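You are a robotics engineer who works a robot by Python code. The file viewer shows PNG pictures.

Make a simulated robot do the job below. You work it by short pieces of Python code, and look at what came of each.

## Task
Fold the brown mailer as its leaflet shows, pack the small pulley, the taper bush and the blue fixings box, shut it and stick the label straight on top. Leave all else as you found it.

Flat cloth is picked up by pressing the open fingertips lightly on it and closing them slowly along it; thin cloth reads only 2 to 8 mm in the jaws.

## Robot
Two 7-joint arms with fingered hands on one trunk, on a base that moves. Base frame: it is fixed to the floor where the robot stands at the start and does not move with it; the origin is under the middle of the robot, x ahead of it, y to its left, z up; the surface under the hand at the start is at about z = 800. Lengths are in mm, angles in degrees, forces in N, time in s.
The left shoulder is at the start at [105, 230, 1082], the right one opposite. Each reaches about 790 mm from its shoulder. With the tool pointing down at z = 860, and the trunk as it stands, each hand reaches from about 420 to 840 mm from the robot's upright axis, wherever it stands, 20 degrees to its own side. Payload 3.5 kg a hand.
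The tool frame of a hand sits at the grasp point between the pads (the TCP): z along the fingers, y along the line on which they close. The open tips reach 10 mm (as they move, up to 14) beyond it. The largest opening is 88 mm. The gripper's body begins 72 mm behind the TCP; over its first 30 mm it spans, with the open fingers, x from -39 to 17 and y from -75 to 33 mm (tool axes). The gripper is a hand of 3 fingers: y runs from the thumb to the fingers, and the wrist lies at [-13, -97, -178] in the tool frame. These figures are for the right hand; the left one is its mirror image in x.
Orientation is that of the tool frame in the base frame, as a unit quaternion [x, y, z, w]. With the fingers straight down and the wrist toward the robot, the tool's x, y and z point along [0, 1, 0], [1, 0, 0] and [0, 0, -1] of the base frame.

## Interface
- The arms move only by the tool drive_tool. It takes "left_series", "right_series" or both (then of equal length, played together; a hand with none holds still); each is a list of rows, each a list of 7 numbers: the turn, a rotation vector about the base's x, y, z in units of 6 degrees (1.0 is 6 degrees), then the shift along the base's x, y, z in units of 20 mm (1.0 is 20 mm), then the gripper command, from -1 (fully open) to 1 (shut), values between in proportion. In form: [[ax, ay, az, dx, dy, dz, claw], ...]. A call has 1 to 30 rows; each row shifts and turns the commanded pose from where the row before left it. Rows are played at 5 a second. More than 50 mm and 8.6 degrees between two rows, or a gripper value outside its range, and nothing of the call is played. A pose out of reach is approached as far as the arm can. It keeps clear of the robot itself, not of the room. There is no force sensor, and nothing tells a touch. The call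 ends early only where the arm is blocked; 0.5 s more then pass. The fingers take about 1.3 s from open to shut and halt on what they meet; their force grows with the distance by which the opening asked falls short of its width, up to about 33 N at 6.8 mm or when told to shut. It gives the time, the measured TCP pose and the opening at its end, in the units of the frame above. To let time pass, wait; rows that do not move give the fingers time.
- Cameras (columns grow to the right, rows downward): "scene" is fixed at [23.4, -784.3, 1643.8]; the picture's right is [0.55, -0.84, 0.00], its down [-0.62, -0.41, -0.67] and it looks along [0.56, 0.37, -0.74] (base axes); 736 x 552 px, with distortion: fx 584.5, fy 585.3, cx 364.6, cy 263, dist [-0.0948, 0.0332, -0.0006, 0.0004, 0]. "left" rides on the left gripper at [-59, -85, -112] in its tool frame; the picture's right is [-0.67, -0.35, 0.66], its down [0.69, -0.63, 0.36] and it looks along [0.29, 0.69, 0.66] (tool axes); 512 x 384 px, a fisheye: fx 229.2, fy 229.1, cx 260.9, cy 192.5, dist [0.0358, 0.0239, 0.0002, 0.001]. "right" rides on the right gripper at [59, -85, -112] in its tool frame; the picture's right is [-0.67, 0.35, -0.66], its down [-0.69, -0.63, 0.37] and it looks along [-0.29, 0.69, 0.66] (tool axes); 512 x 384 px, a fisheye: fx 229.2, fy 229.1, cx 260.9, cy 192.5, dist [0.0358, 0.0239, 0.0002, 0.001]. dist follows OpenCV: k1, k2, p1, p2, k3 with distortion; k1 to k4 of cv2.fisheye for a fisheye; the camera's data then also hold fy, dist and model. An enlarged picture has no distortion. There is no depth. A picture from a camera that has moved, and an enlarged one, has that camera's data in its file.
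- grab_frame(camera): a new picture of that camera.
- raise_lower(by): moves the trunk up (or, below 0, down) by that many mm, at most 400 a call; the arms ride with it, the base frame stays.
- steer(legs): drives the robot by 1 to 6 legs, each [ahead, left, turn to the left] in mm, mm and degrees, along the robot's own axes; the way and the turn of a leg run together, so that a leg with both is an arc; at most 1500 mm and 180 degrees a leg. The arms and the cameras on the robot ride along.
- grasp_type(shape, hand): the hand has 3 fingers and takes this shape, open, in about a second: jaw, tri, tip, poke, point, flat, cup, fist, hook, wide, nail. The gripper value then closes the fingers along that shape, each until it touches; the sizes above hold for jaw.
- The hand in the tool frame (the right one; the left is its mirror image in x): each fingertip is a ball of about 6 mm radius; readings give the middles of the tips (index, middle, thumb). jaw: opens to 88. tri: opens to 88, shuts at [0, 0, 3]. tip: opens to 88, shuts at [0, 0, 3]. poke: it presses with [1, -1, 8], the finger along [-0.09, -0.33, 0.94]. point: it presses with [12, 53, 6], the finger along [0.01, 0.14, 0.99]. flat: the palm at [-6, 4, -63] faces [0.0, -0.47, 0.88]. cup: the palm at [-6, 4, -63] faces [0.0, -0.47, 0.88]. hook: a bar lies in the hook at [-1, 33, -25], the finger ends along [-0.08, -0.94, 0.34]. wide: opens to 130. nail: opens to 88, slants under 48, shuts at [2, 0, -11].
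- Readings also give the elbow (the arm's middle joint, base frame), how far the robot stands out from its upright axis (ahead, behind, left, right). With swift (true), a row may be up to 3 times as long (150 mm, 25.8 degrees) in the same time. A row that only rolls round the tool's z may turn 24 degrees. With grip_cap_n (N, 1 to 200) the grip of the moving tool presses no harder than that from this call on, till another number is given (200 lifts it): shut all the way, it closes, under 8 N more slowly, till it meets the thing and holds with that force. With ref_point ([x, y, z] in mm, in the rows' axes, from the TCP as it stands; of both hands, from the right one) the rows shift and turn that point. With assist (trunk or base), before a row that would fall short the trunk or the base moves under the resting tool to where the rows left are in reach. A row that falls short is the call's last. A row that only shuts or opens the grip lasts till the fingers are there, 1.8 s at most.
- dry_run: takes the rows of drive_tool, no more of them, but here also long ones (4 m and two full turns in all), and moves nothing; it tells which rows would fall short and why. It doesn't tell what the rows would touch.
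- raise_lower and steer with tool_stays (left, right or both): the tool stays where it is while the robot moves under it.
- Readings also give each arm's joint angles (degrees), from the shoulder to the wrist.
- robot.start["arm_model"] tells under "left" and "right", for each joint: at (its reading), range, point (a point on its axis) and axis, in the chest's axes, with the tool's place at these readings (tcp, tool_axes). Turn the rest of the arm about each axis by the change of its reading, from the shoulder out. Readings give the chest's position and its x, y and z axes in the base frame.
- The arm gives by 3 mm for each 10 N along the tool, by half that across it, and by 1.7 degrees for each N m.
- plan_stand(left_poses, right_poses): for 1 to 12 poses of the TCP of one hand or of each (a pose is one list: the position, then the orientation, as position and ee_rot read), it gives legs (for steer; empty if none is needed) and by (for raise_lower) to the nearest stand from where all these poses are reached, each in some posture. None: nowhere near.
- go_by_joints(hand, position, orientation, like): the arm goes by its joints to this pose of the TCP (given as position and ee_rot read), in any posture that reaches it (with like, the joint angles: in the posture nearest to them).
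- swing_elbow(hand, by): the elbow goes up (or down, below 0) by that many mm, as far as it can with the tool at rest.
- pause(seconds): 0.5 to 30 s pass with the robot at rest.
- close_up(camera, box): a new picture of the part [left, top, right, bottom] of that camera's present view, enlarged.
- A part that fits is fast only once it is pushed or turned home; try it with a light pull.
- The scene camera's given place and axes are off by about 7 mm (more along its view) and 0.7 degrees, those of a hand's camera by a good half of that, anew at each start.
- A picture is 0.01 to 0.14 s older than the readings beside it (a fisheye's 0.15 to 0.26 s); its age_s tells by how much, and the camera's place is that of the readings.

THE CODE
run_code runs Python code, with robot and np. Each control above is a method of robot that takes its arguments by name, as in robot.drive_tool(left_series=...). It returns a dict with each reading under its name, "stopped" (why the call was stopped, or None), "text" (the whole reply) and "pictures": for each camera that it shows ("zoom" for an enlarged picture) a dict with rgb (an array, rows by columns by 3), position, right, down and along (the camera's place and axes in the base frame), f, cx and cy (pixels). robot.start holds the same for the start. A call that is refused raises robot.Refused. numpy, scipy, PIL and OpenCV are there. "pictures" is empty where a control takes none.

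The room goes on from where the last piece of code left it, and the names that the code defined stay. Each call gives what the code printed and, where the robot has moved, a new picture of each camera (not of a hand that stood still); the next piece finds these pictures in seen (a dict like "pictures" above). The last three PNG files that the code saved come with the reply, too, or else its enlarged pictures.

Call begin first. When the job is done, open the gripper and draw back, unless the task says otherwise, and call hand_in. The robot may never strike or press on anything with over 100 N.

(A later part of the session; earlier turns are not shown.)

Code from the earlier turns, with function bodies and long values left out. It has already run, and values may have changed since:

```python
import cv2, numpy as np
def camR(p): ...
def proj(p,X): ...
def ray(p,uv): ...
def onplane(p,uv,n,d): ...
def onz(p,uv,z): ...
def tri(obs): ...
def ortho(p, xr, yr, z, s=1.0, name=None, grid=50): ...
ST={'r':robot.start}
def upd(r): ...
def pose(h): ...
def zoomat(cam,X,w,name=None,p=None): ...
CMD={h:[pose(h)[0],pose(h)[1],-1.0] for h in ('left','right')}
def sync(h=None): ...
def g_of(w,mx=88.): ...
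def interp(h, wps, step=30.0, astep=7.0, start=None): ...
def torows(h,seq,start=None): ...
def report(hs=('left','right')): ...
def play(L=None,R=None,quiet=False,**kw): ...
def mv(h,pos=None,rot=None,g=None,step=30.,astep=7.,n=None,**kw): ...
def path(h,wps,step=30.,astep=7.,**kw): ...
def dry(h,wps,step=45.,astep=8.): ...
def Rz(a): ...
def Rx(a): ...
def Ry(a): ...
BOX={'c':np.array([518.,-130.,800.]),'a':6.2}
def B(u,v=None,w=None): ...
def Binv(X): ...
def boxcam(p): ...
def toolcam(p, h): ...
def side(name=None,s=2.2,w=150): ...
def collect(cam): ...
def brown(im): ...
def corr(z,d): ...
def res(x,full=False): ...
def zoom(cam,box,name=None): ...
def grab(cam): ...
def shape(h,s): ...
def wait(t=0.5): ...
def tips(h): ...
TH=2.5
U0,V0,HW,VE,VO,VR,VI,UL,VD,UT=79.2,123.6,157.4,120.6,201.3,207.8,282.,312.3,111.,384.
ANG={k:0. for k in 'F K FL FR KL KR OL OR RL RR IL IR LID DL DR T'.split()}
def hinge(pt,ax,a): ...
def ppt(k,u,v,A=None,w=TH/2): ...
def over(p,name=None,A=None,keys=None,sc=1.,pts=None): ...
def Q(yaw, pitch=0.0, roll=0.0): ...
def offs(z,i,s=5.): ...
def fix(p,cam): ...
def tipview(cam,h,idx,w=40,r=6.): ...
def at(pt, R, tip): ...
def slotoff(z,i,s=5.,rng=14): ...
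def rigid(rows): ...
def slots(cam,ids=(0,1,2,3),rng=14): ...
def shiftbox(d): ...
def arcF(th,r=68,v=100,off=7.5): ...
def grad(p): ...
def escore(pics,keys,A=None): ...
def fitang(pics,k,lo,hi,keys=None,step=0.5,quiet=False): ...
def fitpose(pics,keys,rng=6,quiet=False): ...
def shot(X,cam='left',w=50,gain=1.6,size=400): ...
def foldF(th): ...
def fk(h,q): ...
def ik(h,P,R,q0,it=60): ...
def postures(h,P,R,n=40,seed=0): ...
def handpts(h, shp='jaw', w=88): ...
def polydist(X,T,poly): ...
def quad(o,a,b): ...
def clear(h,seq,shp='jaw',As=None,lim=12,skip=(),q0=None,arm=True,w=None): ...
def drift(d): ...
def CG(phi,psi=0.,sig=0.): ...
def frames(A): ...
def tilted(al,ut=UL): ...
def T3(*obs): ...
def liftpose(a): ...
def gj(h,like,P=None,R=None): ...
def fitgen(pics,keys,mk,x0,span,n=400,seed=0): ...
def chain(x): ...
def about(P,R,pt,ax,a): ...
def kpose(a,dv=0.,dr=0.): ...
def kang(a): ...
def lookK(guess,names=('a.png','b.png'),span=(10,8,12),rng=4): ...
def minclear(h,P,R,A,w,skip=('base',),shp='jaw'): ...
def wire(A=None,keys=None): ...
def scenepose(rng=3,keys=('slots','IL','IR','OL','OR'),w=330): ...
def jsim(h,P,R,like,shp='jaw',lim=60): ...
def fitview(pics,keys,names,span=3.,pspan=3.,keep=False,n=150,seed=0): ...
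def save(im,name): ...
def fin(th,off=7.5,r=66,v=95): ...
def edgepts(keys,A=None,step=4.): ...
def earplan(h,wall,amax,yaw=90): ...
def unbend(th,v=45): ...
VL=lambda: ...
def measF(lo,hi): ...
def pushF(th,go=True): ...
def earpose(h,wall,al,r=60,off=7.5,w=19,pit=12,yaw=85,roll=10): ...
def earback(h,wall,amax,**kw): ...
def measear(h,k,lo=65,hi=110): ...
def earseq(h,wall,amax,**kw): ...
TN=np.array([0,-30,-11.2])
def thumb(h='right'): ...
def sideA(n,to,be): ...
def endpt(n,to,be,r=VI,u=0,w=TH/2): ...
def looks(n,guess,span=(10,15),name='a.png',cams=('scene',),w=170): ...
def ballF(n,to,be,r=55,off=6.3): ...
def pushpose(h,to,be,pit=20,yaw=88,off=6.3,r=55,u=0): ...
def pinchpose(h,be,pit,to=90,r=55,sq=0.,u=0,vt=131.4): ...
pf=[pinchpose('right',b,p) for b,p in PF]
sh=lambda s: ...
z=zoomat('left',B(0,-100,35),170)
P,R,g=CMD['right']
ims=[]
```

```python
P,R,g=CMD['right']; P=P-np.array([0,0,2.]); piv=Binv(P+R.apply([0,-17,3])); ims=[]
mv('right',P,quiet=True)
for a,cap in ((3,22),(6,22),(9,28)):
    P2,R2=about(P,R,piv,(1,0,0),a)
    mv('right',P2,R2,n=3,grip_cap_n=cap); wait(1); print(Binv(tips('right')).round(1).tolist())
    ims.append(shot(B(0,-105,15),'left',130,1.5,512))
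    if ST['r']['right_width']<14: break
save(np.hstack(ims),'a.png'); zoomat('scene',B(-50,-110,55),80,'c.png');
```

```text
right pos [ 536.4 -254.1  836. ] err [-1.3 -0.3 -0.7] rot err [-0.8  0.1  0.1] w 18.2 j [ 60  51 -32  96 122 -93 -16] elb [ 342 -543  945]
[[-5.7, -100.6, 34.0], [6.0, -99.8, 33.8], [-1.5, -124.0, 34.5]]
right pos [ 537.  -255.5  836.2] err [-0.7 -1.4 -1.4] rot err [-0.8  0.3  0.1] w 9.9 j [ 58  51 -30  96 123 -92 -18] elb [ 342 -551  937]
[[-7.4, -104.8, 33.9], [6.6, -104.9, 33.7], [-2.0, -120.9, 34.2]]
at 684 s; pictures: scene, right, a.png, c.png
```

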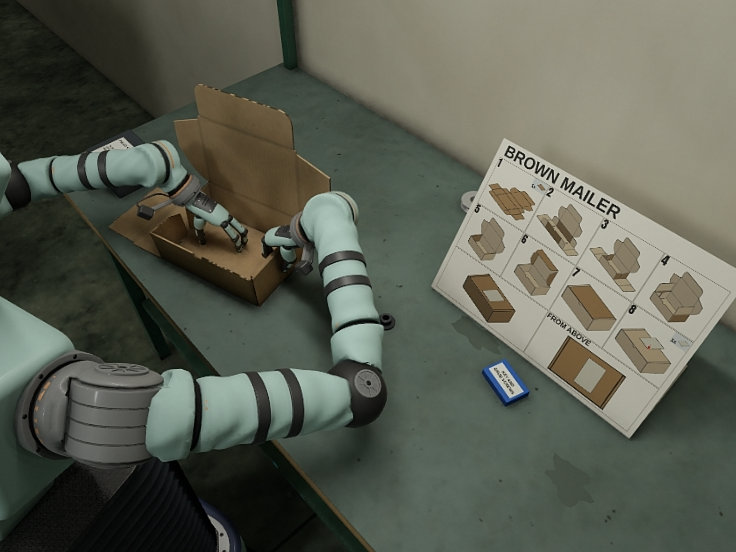

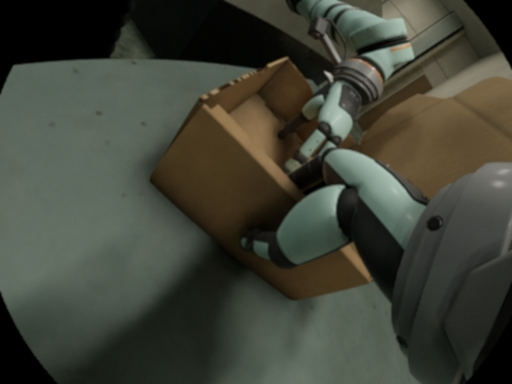

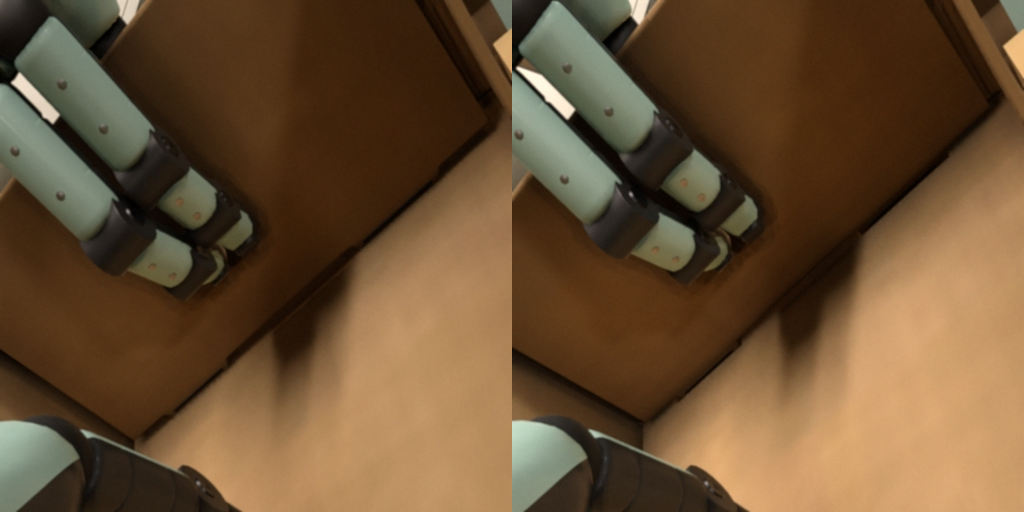

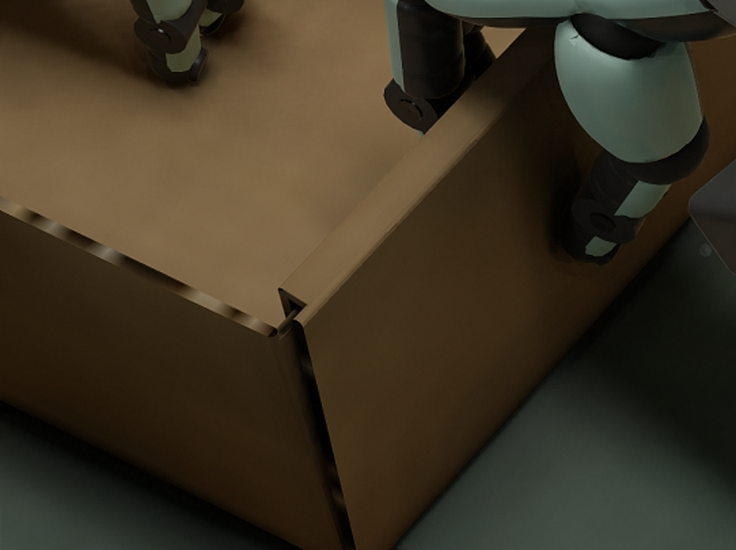

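```python
P,R,g=CMD['right']; piv=Binv(P+R.apply([0,-9,3])); ims=[shot(B(-42,-112,3),'left',50,2.0,512)]
P2,R2=about(P,R,piv,(1,0,0),-8)
mv('right',P2-[0,0,3.5],R2,n=6); wait(1); print(Binv(tips('right')).round(1).tolist())
ims+=[shot(B(-42,-112,3),'left',50,2.0,512),shot(B(-60,-115,70),'scene',50,1.5,512)]
save(np.hstack(ims),'a.png')
```

```text
right pos [ 537.3 -255.5  835.5] err [-0.4 -1.9  2.6] rot err [-0.3  0.2  0.1] w 9.4 j [ 63  52 -36  96 121 -95 -12] elb [ 353 -539  954]
[[-8.7, -106.2, 33.0], [8.2, -106.0, 33.5], [-1.0, -122.1, 34.1]]
at 686 s; pictures: scene, right, a.png
```

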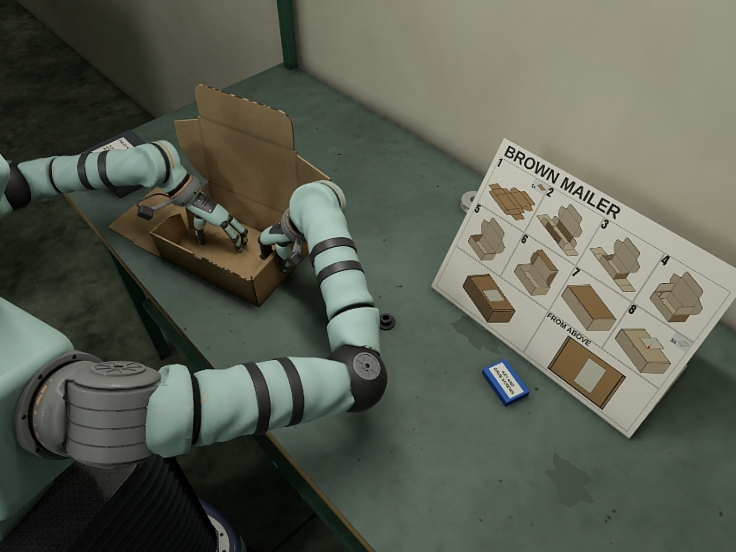

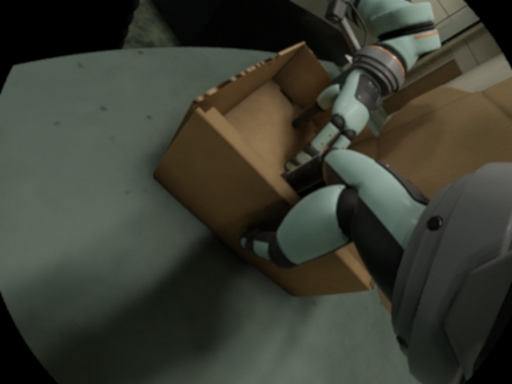

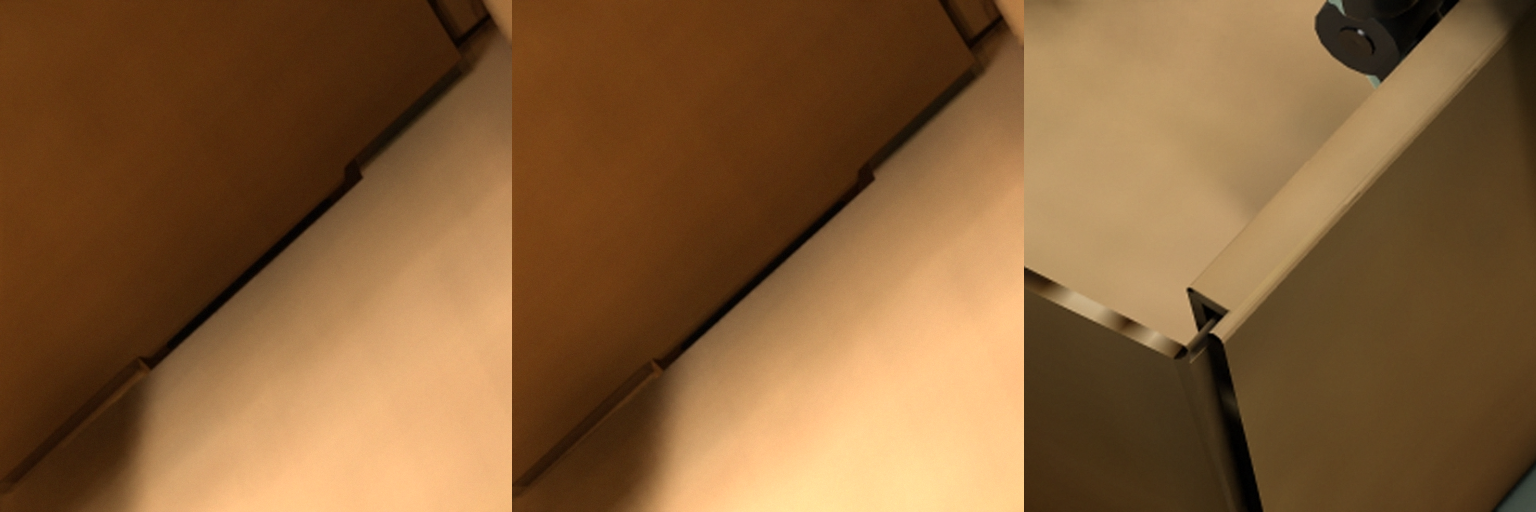

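```python
P,R,g=CMD['right']
mv('right',P+[0,0,2],g=g_of(24),n=8); wait(1.5); print(Binv(tips('right')).round(1).tolist())
ims=[shot(B(-42,-112,3),'left',50,2.0,512),shot(B(0,-105,15),'left',130,1.5,512),shot(B(-60,-115,70),'scene',50,1.5,512)]
save(np.hstack(ims),'a.png')
```

```text
right pos [ 535.1 -255.   835.3] err [-2.6 -1.4  0.4] rot err [-0.4  0.4  0.1] w 22.5 j [ 63  52 -36  96 121 -95 -12] elb [ 356 -538  954]
[[-8.5, -95.8, 31.5], [5.4, -96.7, 31.1], [-3.6, -134.0, 32.6]]
at 690 s; pictures: scene, right, a.png
```

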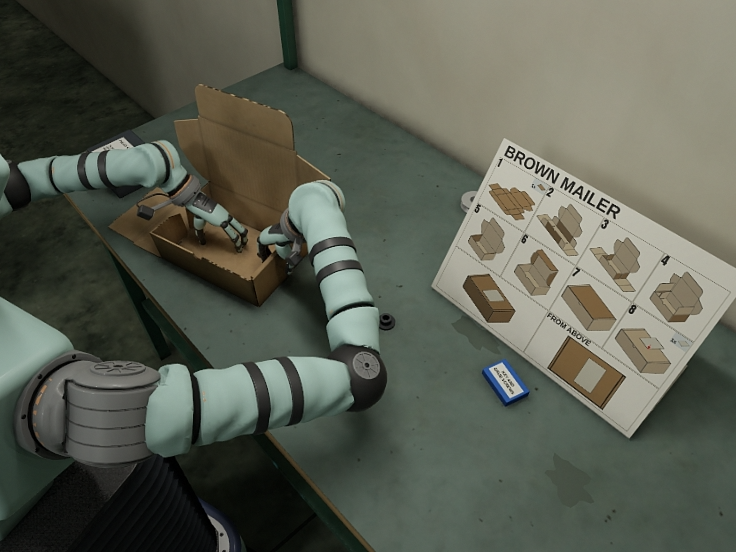

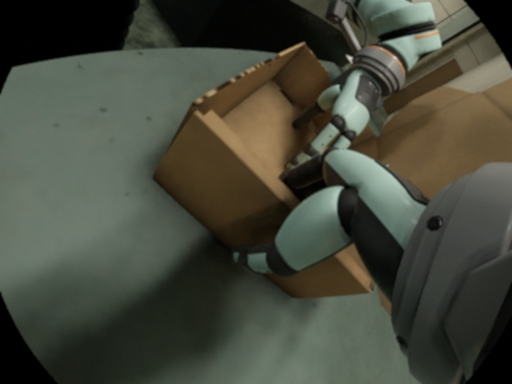

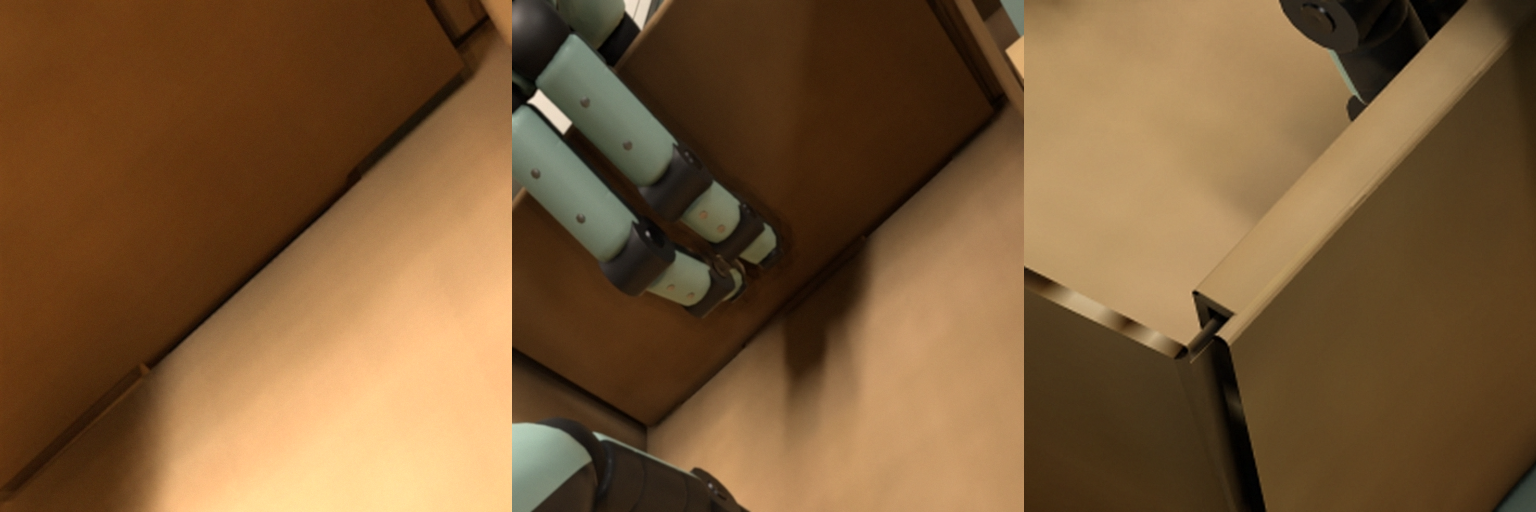

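```python
mv('right',g=g_of(44),n=5,grip_cap_n=200,quiet=True); wait(1)
P,R,g=CMD['right']; mv('right',P+[0,0,85],step=15); wait(2)
ANG.update(OR=90,RR=80,IR=100)
zs=zoomat('scene',B(30,0,90),300); fitpose([zs],['slots','IL','OL','OR','F','FL^','KL^','K','LID'],rng=8)
over(zs,'a.png'); ims=[shot(B(-42,-116,3),'left',50,2.0,512),shot(B(42,-116,3),'left',60,2.0,512),shot(B(-70,-120,70),'scene',50,1.5,512)]
save(np.hstack(ims),'b.png'); z=zoomat('right',B(0,-120,60),200); over(z,'c.png',sc=1.4,keys=['base','OR','RR','F','K']);
```

```text
right pos [ 536.6 -254.7  919.2] err [-1.1 -1.1 -0.7] rot err [-0.4  0.3 -0.1] w 42.5 j [  74   56  -36   97  131 -100   -5] elb [ 370 -541 1005]
box moved [ 0.36  0.98 -0.16] score 459.5 {'c': array([ 534.54, -139.73,  800.4 ]), 'a': np.float64(2.1216395100292806)}
at 697 s; pictures: scene, right, a.png, b.png, c.png
```

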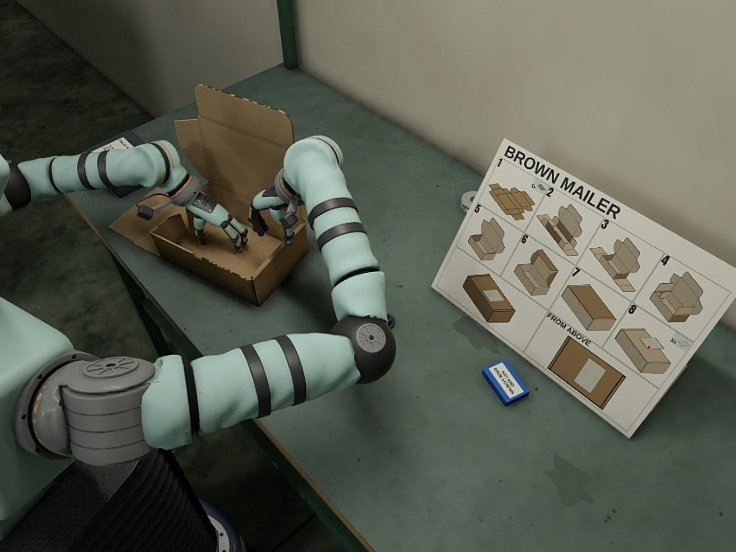

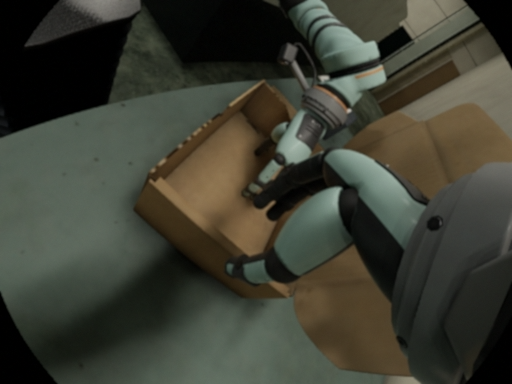

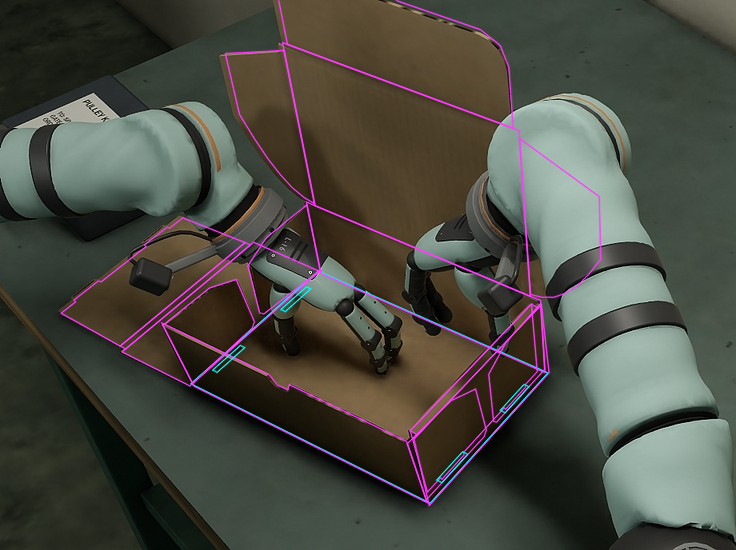

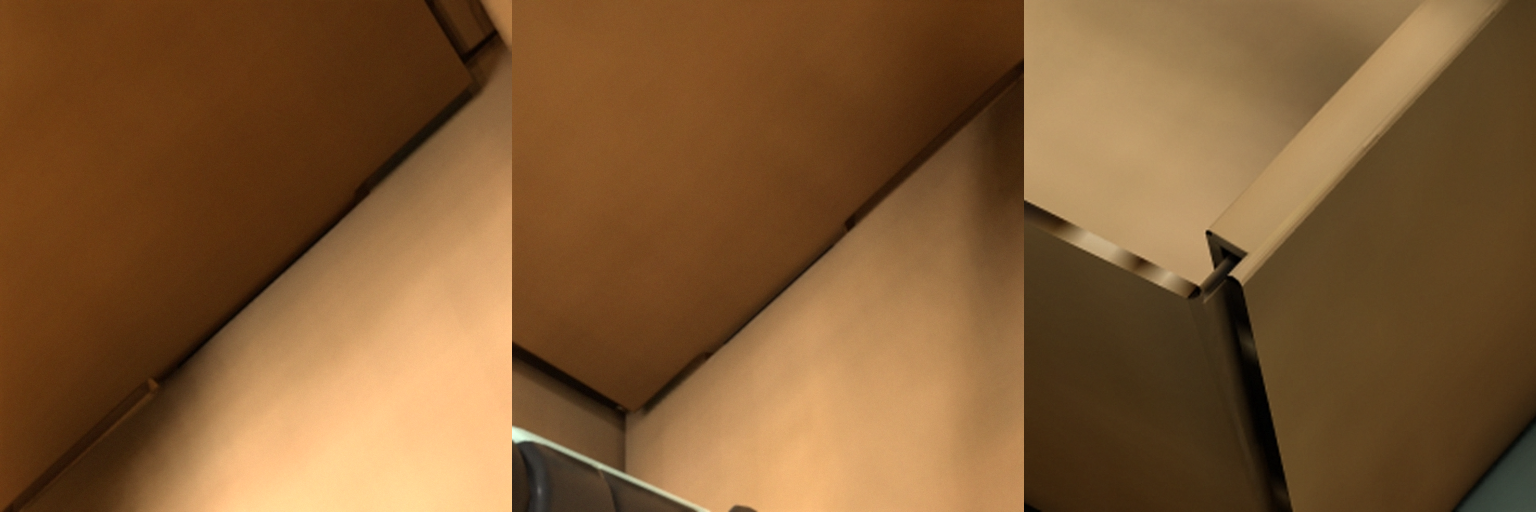

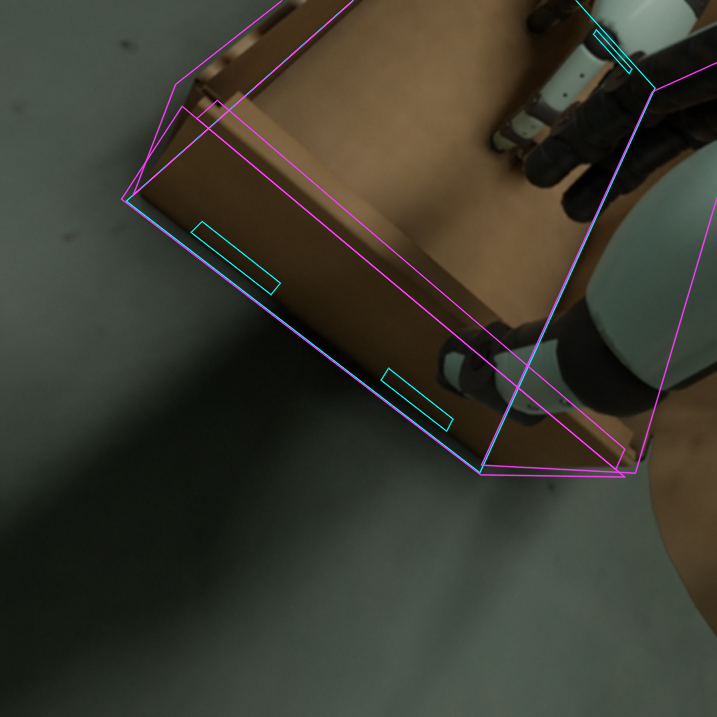

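```python
P,R,g=CMD['right']; path('right',[(B(-40,-300,150),Q(70))],quiet=True)
P,R,g=CMD['left']; mv('left',P+Rz(BOX['a']).apply([0,-70,0]),step=8); wait(0.5)
BOX['c']=B(0,-67,0)
zs=zoomat('scene',B(30,0,90),300); fitpose([zs],['slots','IL','OL','OR','F','FL^','KL^','K','LID','DL','DR','T'],rng=10); over(zs,'a.png'); print(Binv(tips('left')))
```

```text
left pos [ 539.5 -169.8  811.7] err [-0.5  0.8  4.8] rot err [-0.6 -0.6  0.2] w 64.5 j [ 79  30 -57  88  93 -71  12] elb [362 169 962]
box moved [-2.53  7.35  1.06] score 575.3 {'c': array([ 534.22, -199.43,  800.4 ]), 'a': np.float64(3.1793648098545733)}
[[13.79 -8.51  7.3 ]
 [26.43 -0.63  8.45]
 [-6.01 69.43  8.22]]
at 701 s; pictures: scene, right, left, a.png
```

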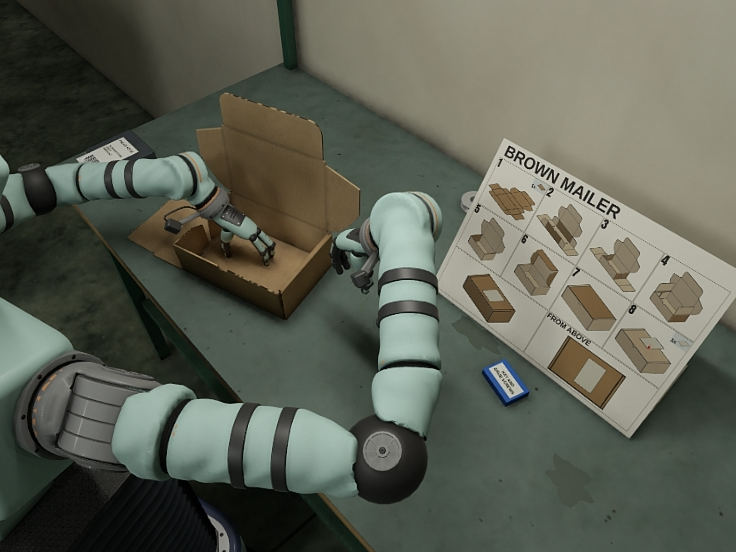

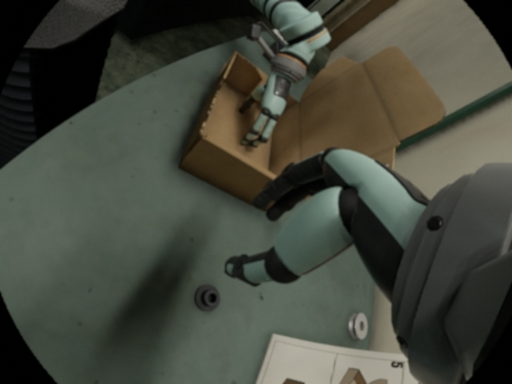

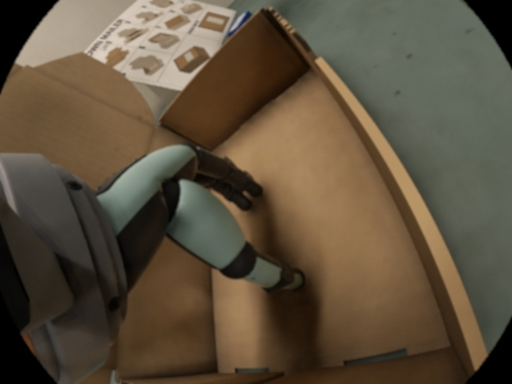

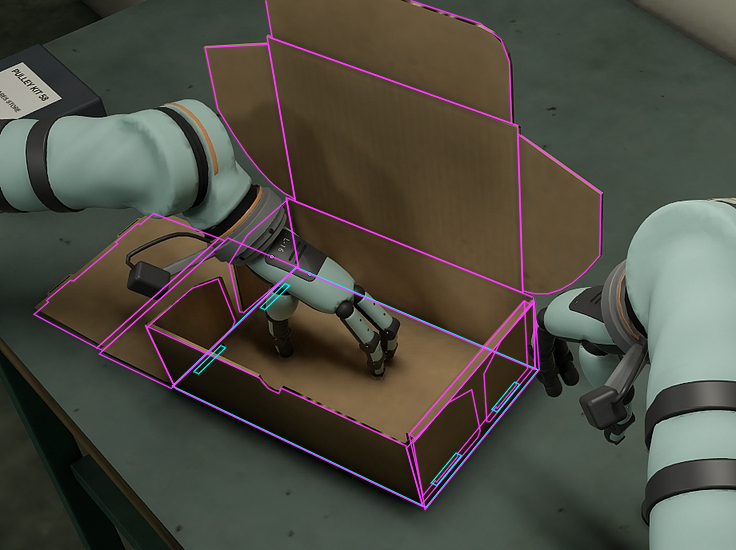

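```python
P,R,g=CMD['left']; wps=[(P+[0,0,45],R),(B(0,50,105),R),(B(-20,230,115),Q(-85))]
seq=interp('left',wps,step=25); clear('left',seq[2:],lim=20); play(L=seq)
shape('left','nail'); mv('left',g=g_of(48),n=1,quiet=True)
wps=[(B(-5,-150,130),Q(72),g_of(68)),(B(5,-42,115),Q(72)),(B(5,-42,35),Q(72))]
seq=interp('right',wps,step=25); clear('right',seq,lim=20); play(R=seq); wait(0.5)
mv('right',B(5,-42,6.5),step=10); wait(0.5)
RN=Q(-85,14)
wps=[(at([-14,299,70],RN,TN),RN),(at([-14,299,25],RN,TN),RN)]
seq=interp('left',wps,step=20); clear('left',seq,'nail',lim=25); play(L=seq); wait(0.5); print(thumb('left'),ST['r']['left_fingertips'])
z=zoomat('left',B(-10,270,0),170); ortho(boxcam(z),(-90,90),(190,340),TH,4,'a.png',20);
pr=zoomat('right',B(0,120,30),160); A,ims=fitview([pr],['slots','F^','FL^','KL^'],['FL','KL'],span=4,pspan=3); save(ims[0],'b.png')
```

```text
left 11 rows; ik err 0.5 q [ 74  62 -42 101 131 -89  -9] | 
left pos [502.3  31.3 914.9] err [ 0.8  2.2 -0.5] rot err [ 0.2 -0.1 -0.2] w 69.0 j [ 74  63 -42 102 131 -88  -8] elb [ 289  314 1023]
right 13 rows; ik err 0.5 q [ 61  54 -37 102 107 -82   2] | 
right pos [ 539.1 -238.9  835.5] err [-2.4  2.2  0.1] rot err [-0.3  0.4  0. ] w 69.0 j [ 61  54 -37 103 107 -83   4] elb [ 344 -551  953]
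right pos [ 539.4 -239.8  812.6] err [-2.1  1.3  5.7] rot err [0.4 0.1 0. ] w 68.4 j [ 58  52 -37 102 104 -80   1] elb [ 337 -551  940]
left 7 rows; ik err 0.3 q [ 53  59 -33  94 132 -78 -36] | thumbtip/table 17.2@6, thumb/table 20.1@6, thumbtip/IL 21.3@6
left pos [507.5  67.6 818.4] err [-0.7  0.8 -3.4] rot err [ 0.2 -0.1  0. ] w 48.6 j [ 52  60 -32  94 132 -78 -36] elb [238 330 945]
[-14.5 301.1  22. ] [[-1.9, 30.1, -10.3], [8.0, -3.1, -39.6], [-0.2, -30.4, -11.1]]
view fit: shift [0.6 3.1 0.4] turn -1.46 {'FL': 97.1, 'KL': 91.9} score 138
at 715 s; pictures: scene, right, left, a.png, b.png
```

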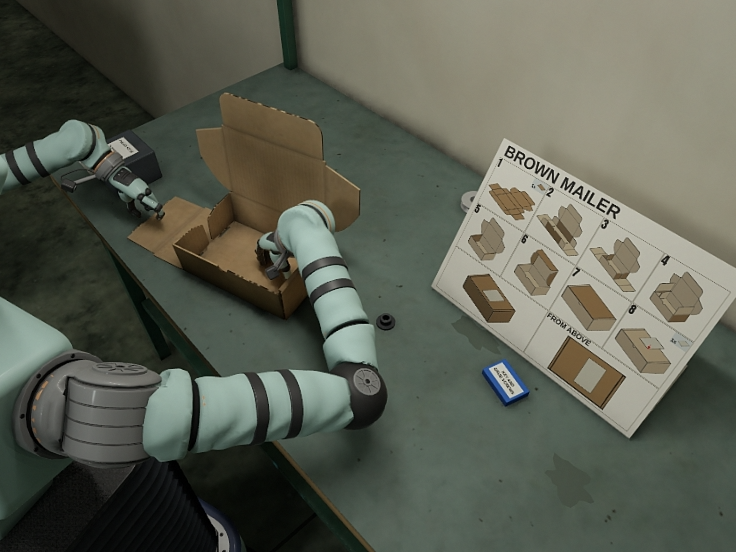

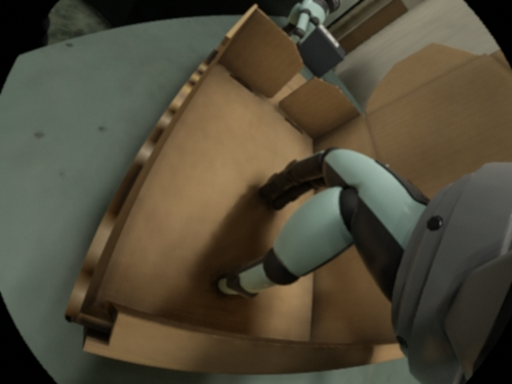

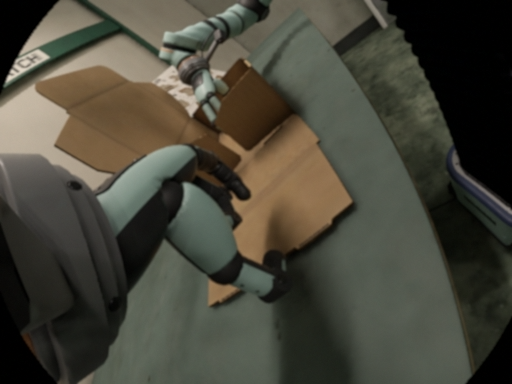

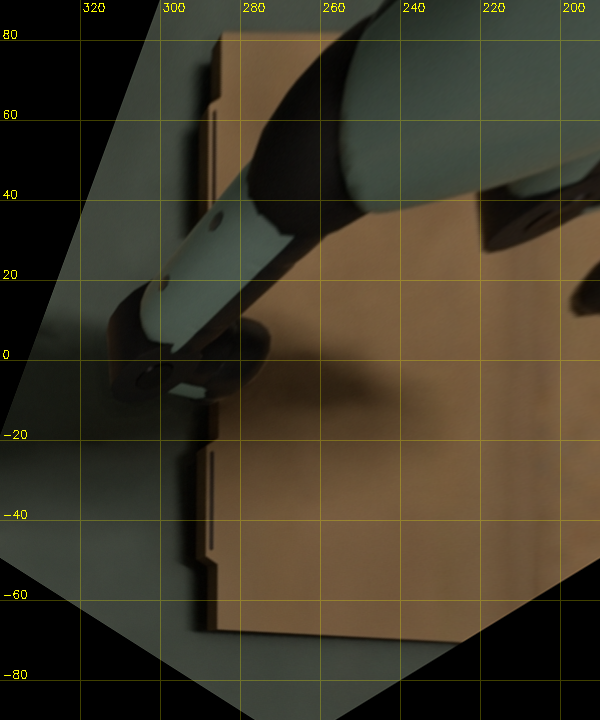

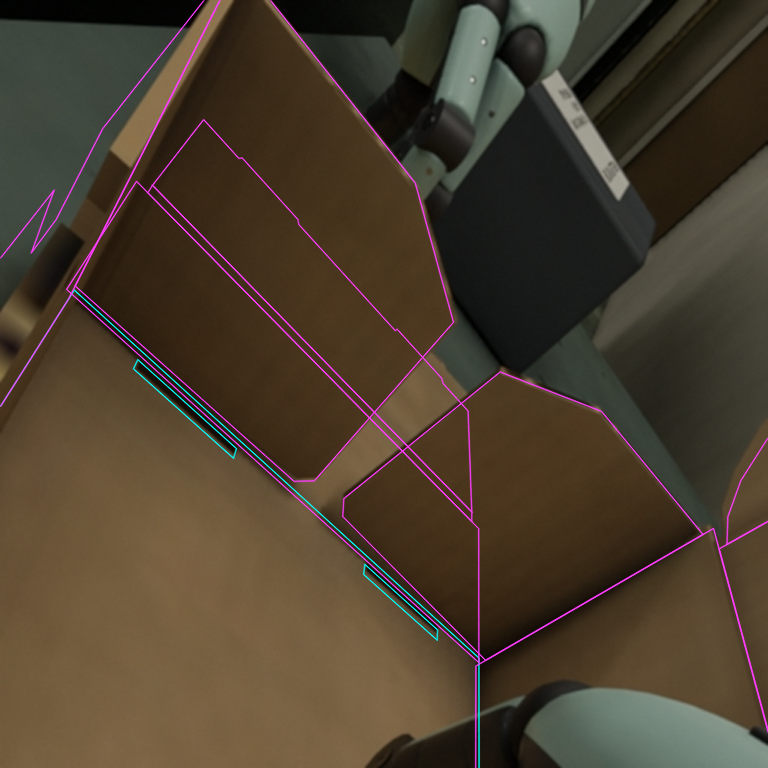

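```python
import inspect
shiftbox([0.5,3,-1.45])
ps=grab('scene'); pl=grab('left'); pr=grab('right')
pz=zoomat('scene',B(0,100,40),260)
over(pz,'a.png',sc=1.3); over(pl,'b.png',sc=2); over(pr,'c.png',sc=2)
print(thumb('left'),VI,VR,TH)
```

```text
[-22.5 297.6  22. ] 282.0 207.8 2.5
at 715 s; pictures: a.png, b.png, c.png
```

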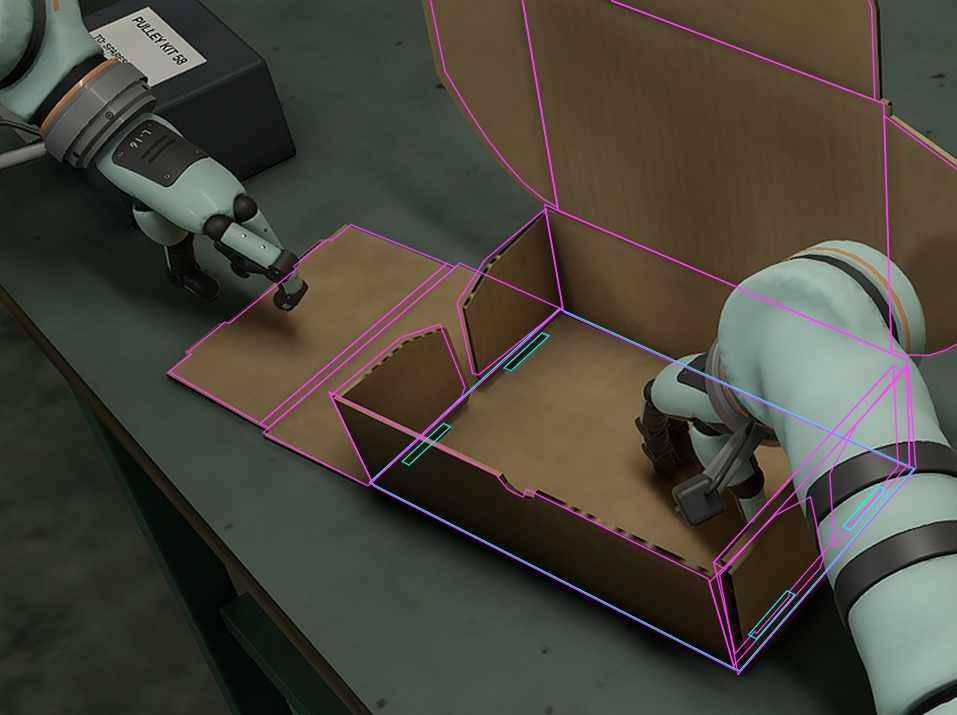

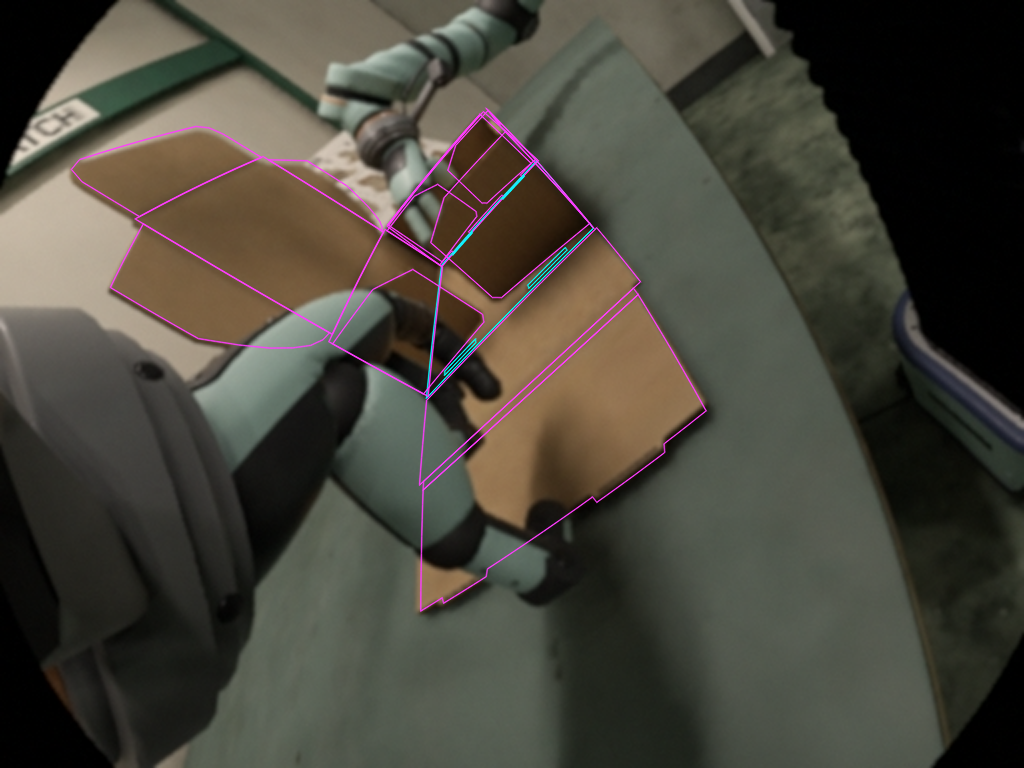

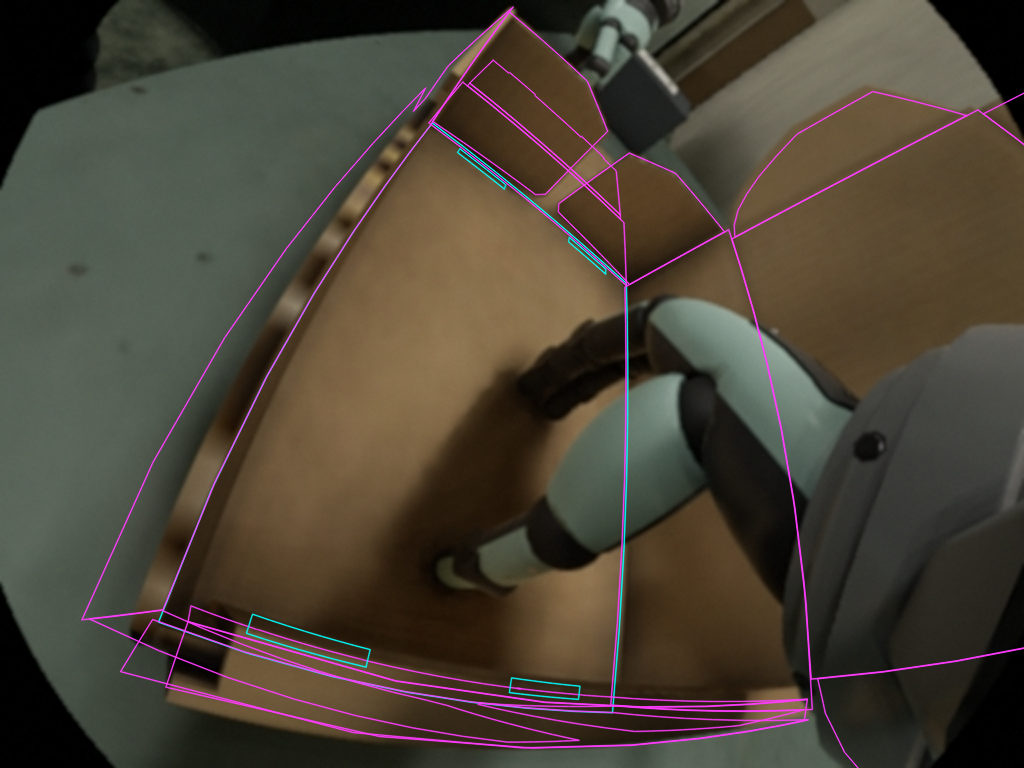

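```python
RN=Q(-85,14)
mv('left',at([-8,296,20],RN,TN),RN,g_of(48))
mv('left',at([-8,295,9.5],RN,TN),RN,g_of(48),n=2)
print(thumb('left'))
im=shot(B(-8,285,3),'left',45,1.8,600); im2=shot(B(-8,285,3),'scene',45,1.8,600); save(np.hstack([im,im2]),'a.png')
```

```text
left pos [519.9  68.6 813.3] err [-1.5  1.  -3.5] rot err [ 0.2 -0.1 -0.2] w 48.6 j [ 54  57 -33  89 133 -81 -38] elb [251 317 945]
left pos [520.7  67.6 804.2] err [-0.7  1.  -2.1] rot err [ 0.2 -0.1 -0.1] w 48.6 j [ 53  56 -33  89 132 -80 -39] elb [247 312 940]
[ -8.8 296.3   7.3]
at 717 s; pictures: scene, left, a.png
```

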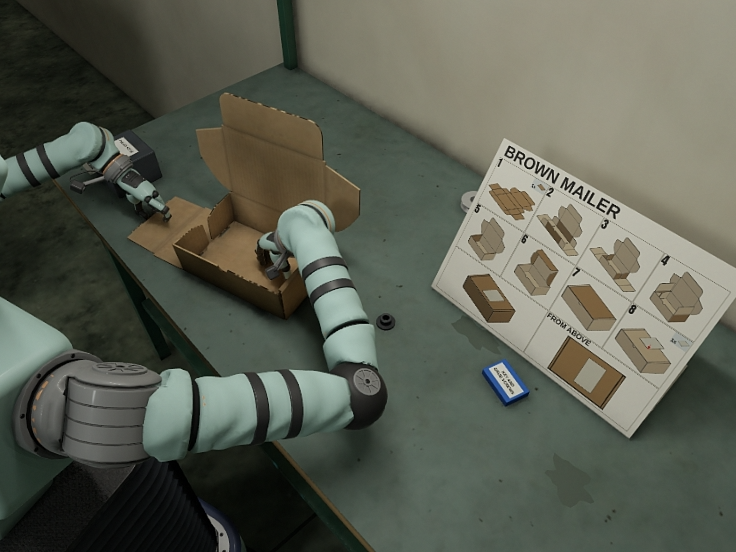

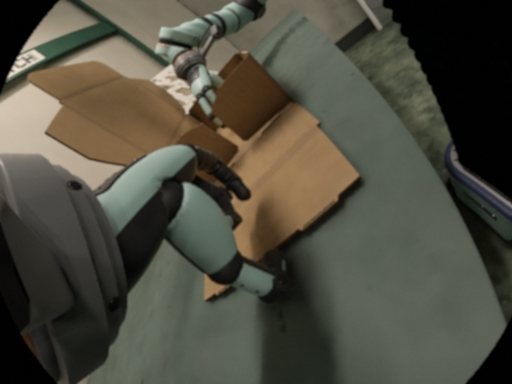

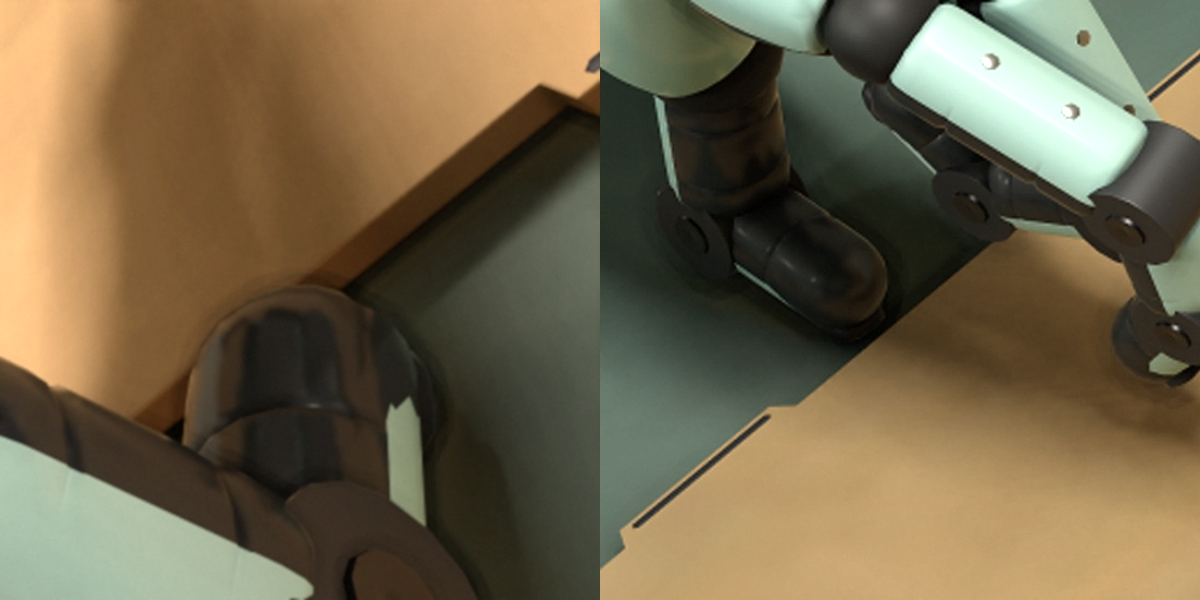

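```python
ims=[]
for v in (288,284,281):
    mv('left',at([-8,v,9.2],RN,TN),RN,g_of(48),n=2); print(thumb('left'))
    ims.append(np.vstack([shot(B(-8,283,3),'left',45,1.8,400),shot(B(-8,283,3),'scene',45,1.8,400)]))
save(np.hstack(ims),'a.png')
```

```text
left pos [520.3  60.4 802.2] err [-1.3  0.8 -3.8] rot err [ 0.2 -0.2 -0.1] w 48.6 j [ 54  56 -34  89 131 -80 -38] elb [251 312 935]
[ -9.5 289.2   5.3]
left pos [521.   57.9 803.2] err [-0.7  2.3 -2.8] rot err [ 0.4 -0.2 -0. ] w 48.6 j [ 54  56 -34  90 131 -80 -38] elb [252 312 935]
[ -8.9 288.5   6. ]
left pos [521.4  55.1 804.5] err [-0.4  2.5 -1.5] rot err [ 0.4 -0.2 -0. ] w 48.0 j [ 54  55 -34  90 130 -80 -38] elb [256 311 936]
[ -8.7 284.5   7.3]
at 719 s; pictures: scene, left, a.png
```

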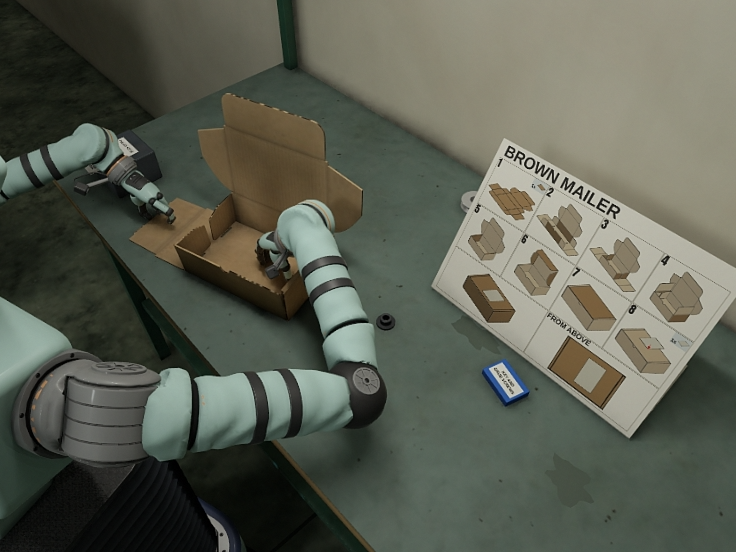

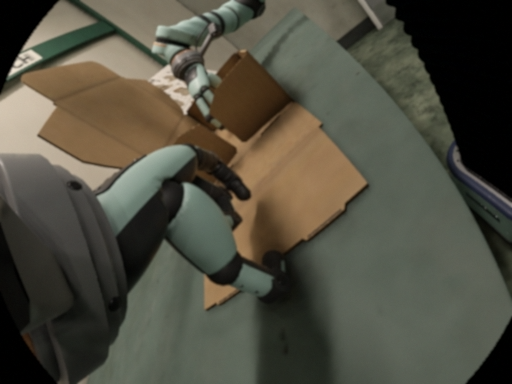

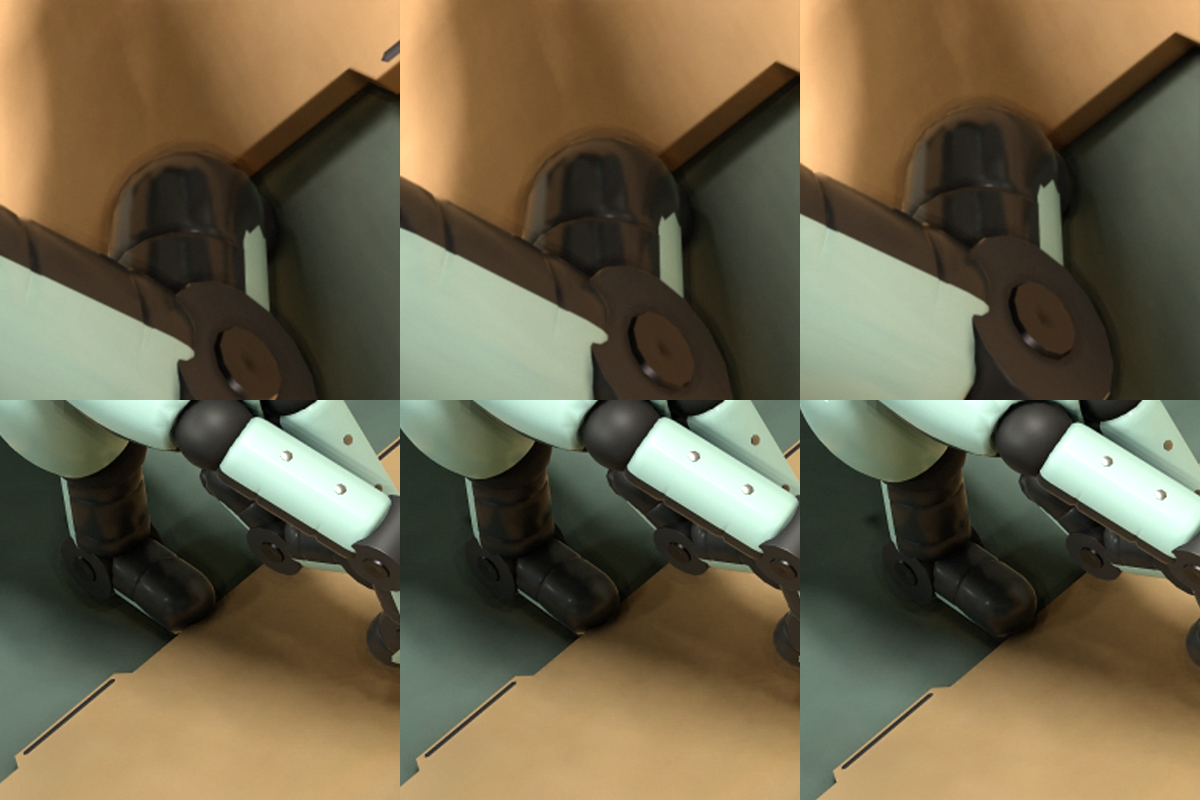

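```python
ims=[]
for v,w in ((280,17),(278,29)):
    mv('left',at([-8,v,w],RN,TN),RN,g_of(48),n=2); print(thumb('left'))
    ims.append(np.vstack([shot(B(-8,283,w-5),'left',60,1.8,400),shot(B(-8,283,w-5),'scene',90,1.8,400)]))
save(np.hstack(ims),'a.png')
```

```text
left pos [521.7  54.8 811.6] err [-0.1  3.2 -2.2] rot err [ 0.4 -0.2 -0. ] w 47.5 j [ 55  56 -34  90 131 -80 -37] elb [257 310 939]
[ -8.4 283.2  15. ]
left pos [522.3  52.5 824.4] err [ 0.4  2.9 -1.4] rot err [ 0.4 -0.2 -0. ] w 48.1 j [ 56  56 -34  92 131 -80 -35] elb [255 310 949]
[ -7.8 281.7  27.2]
at 721 s; pictures: scene, left, a.png
```

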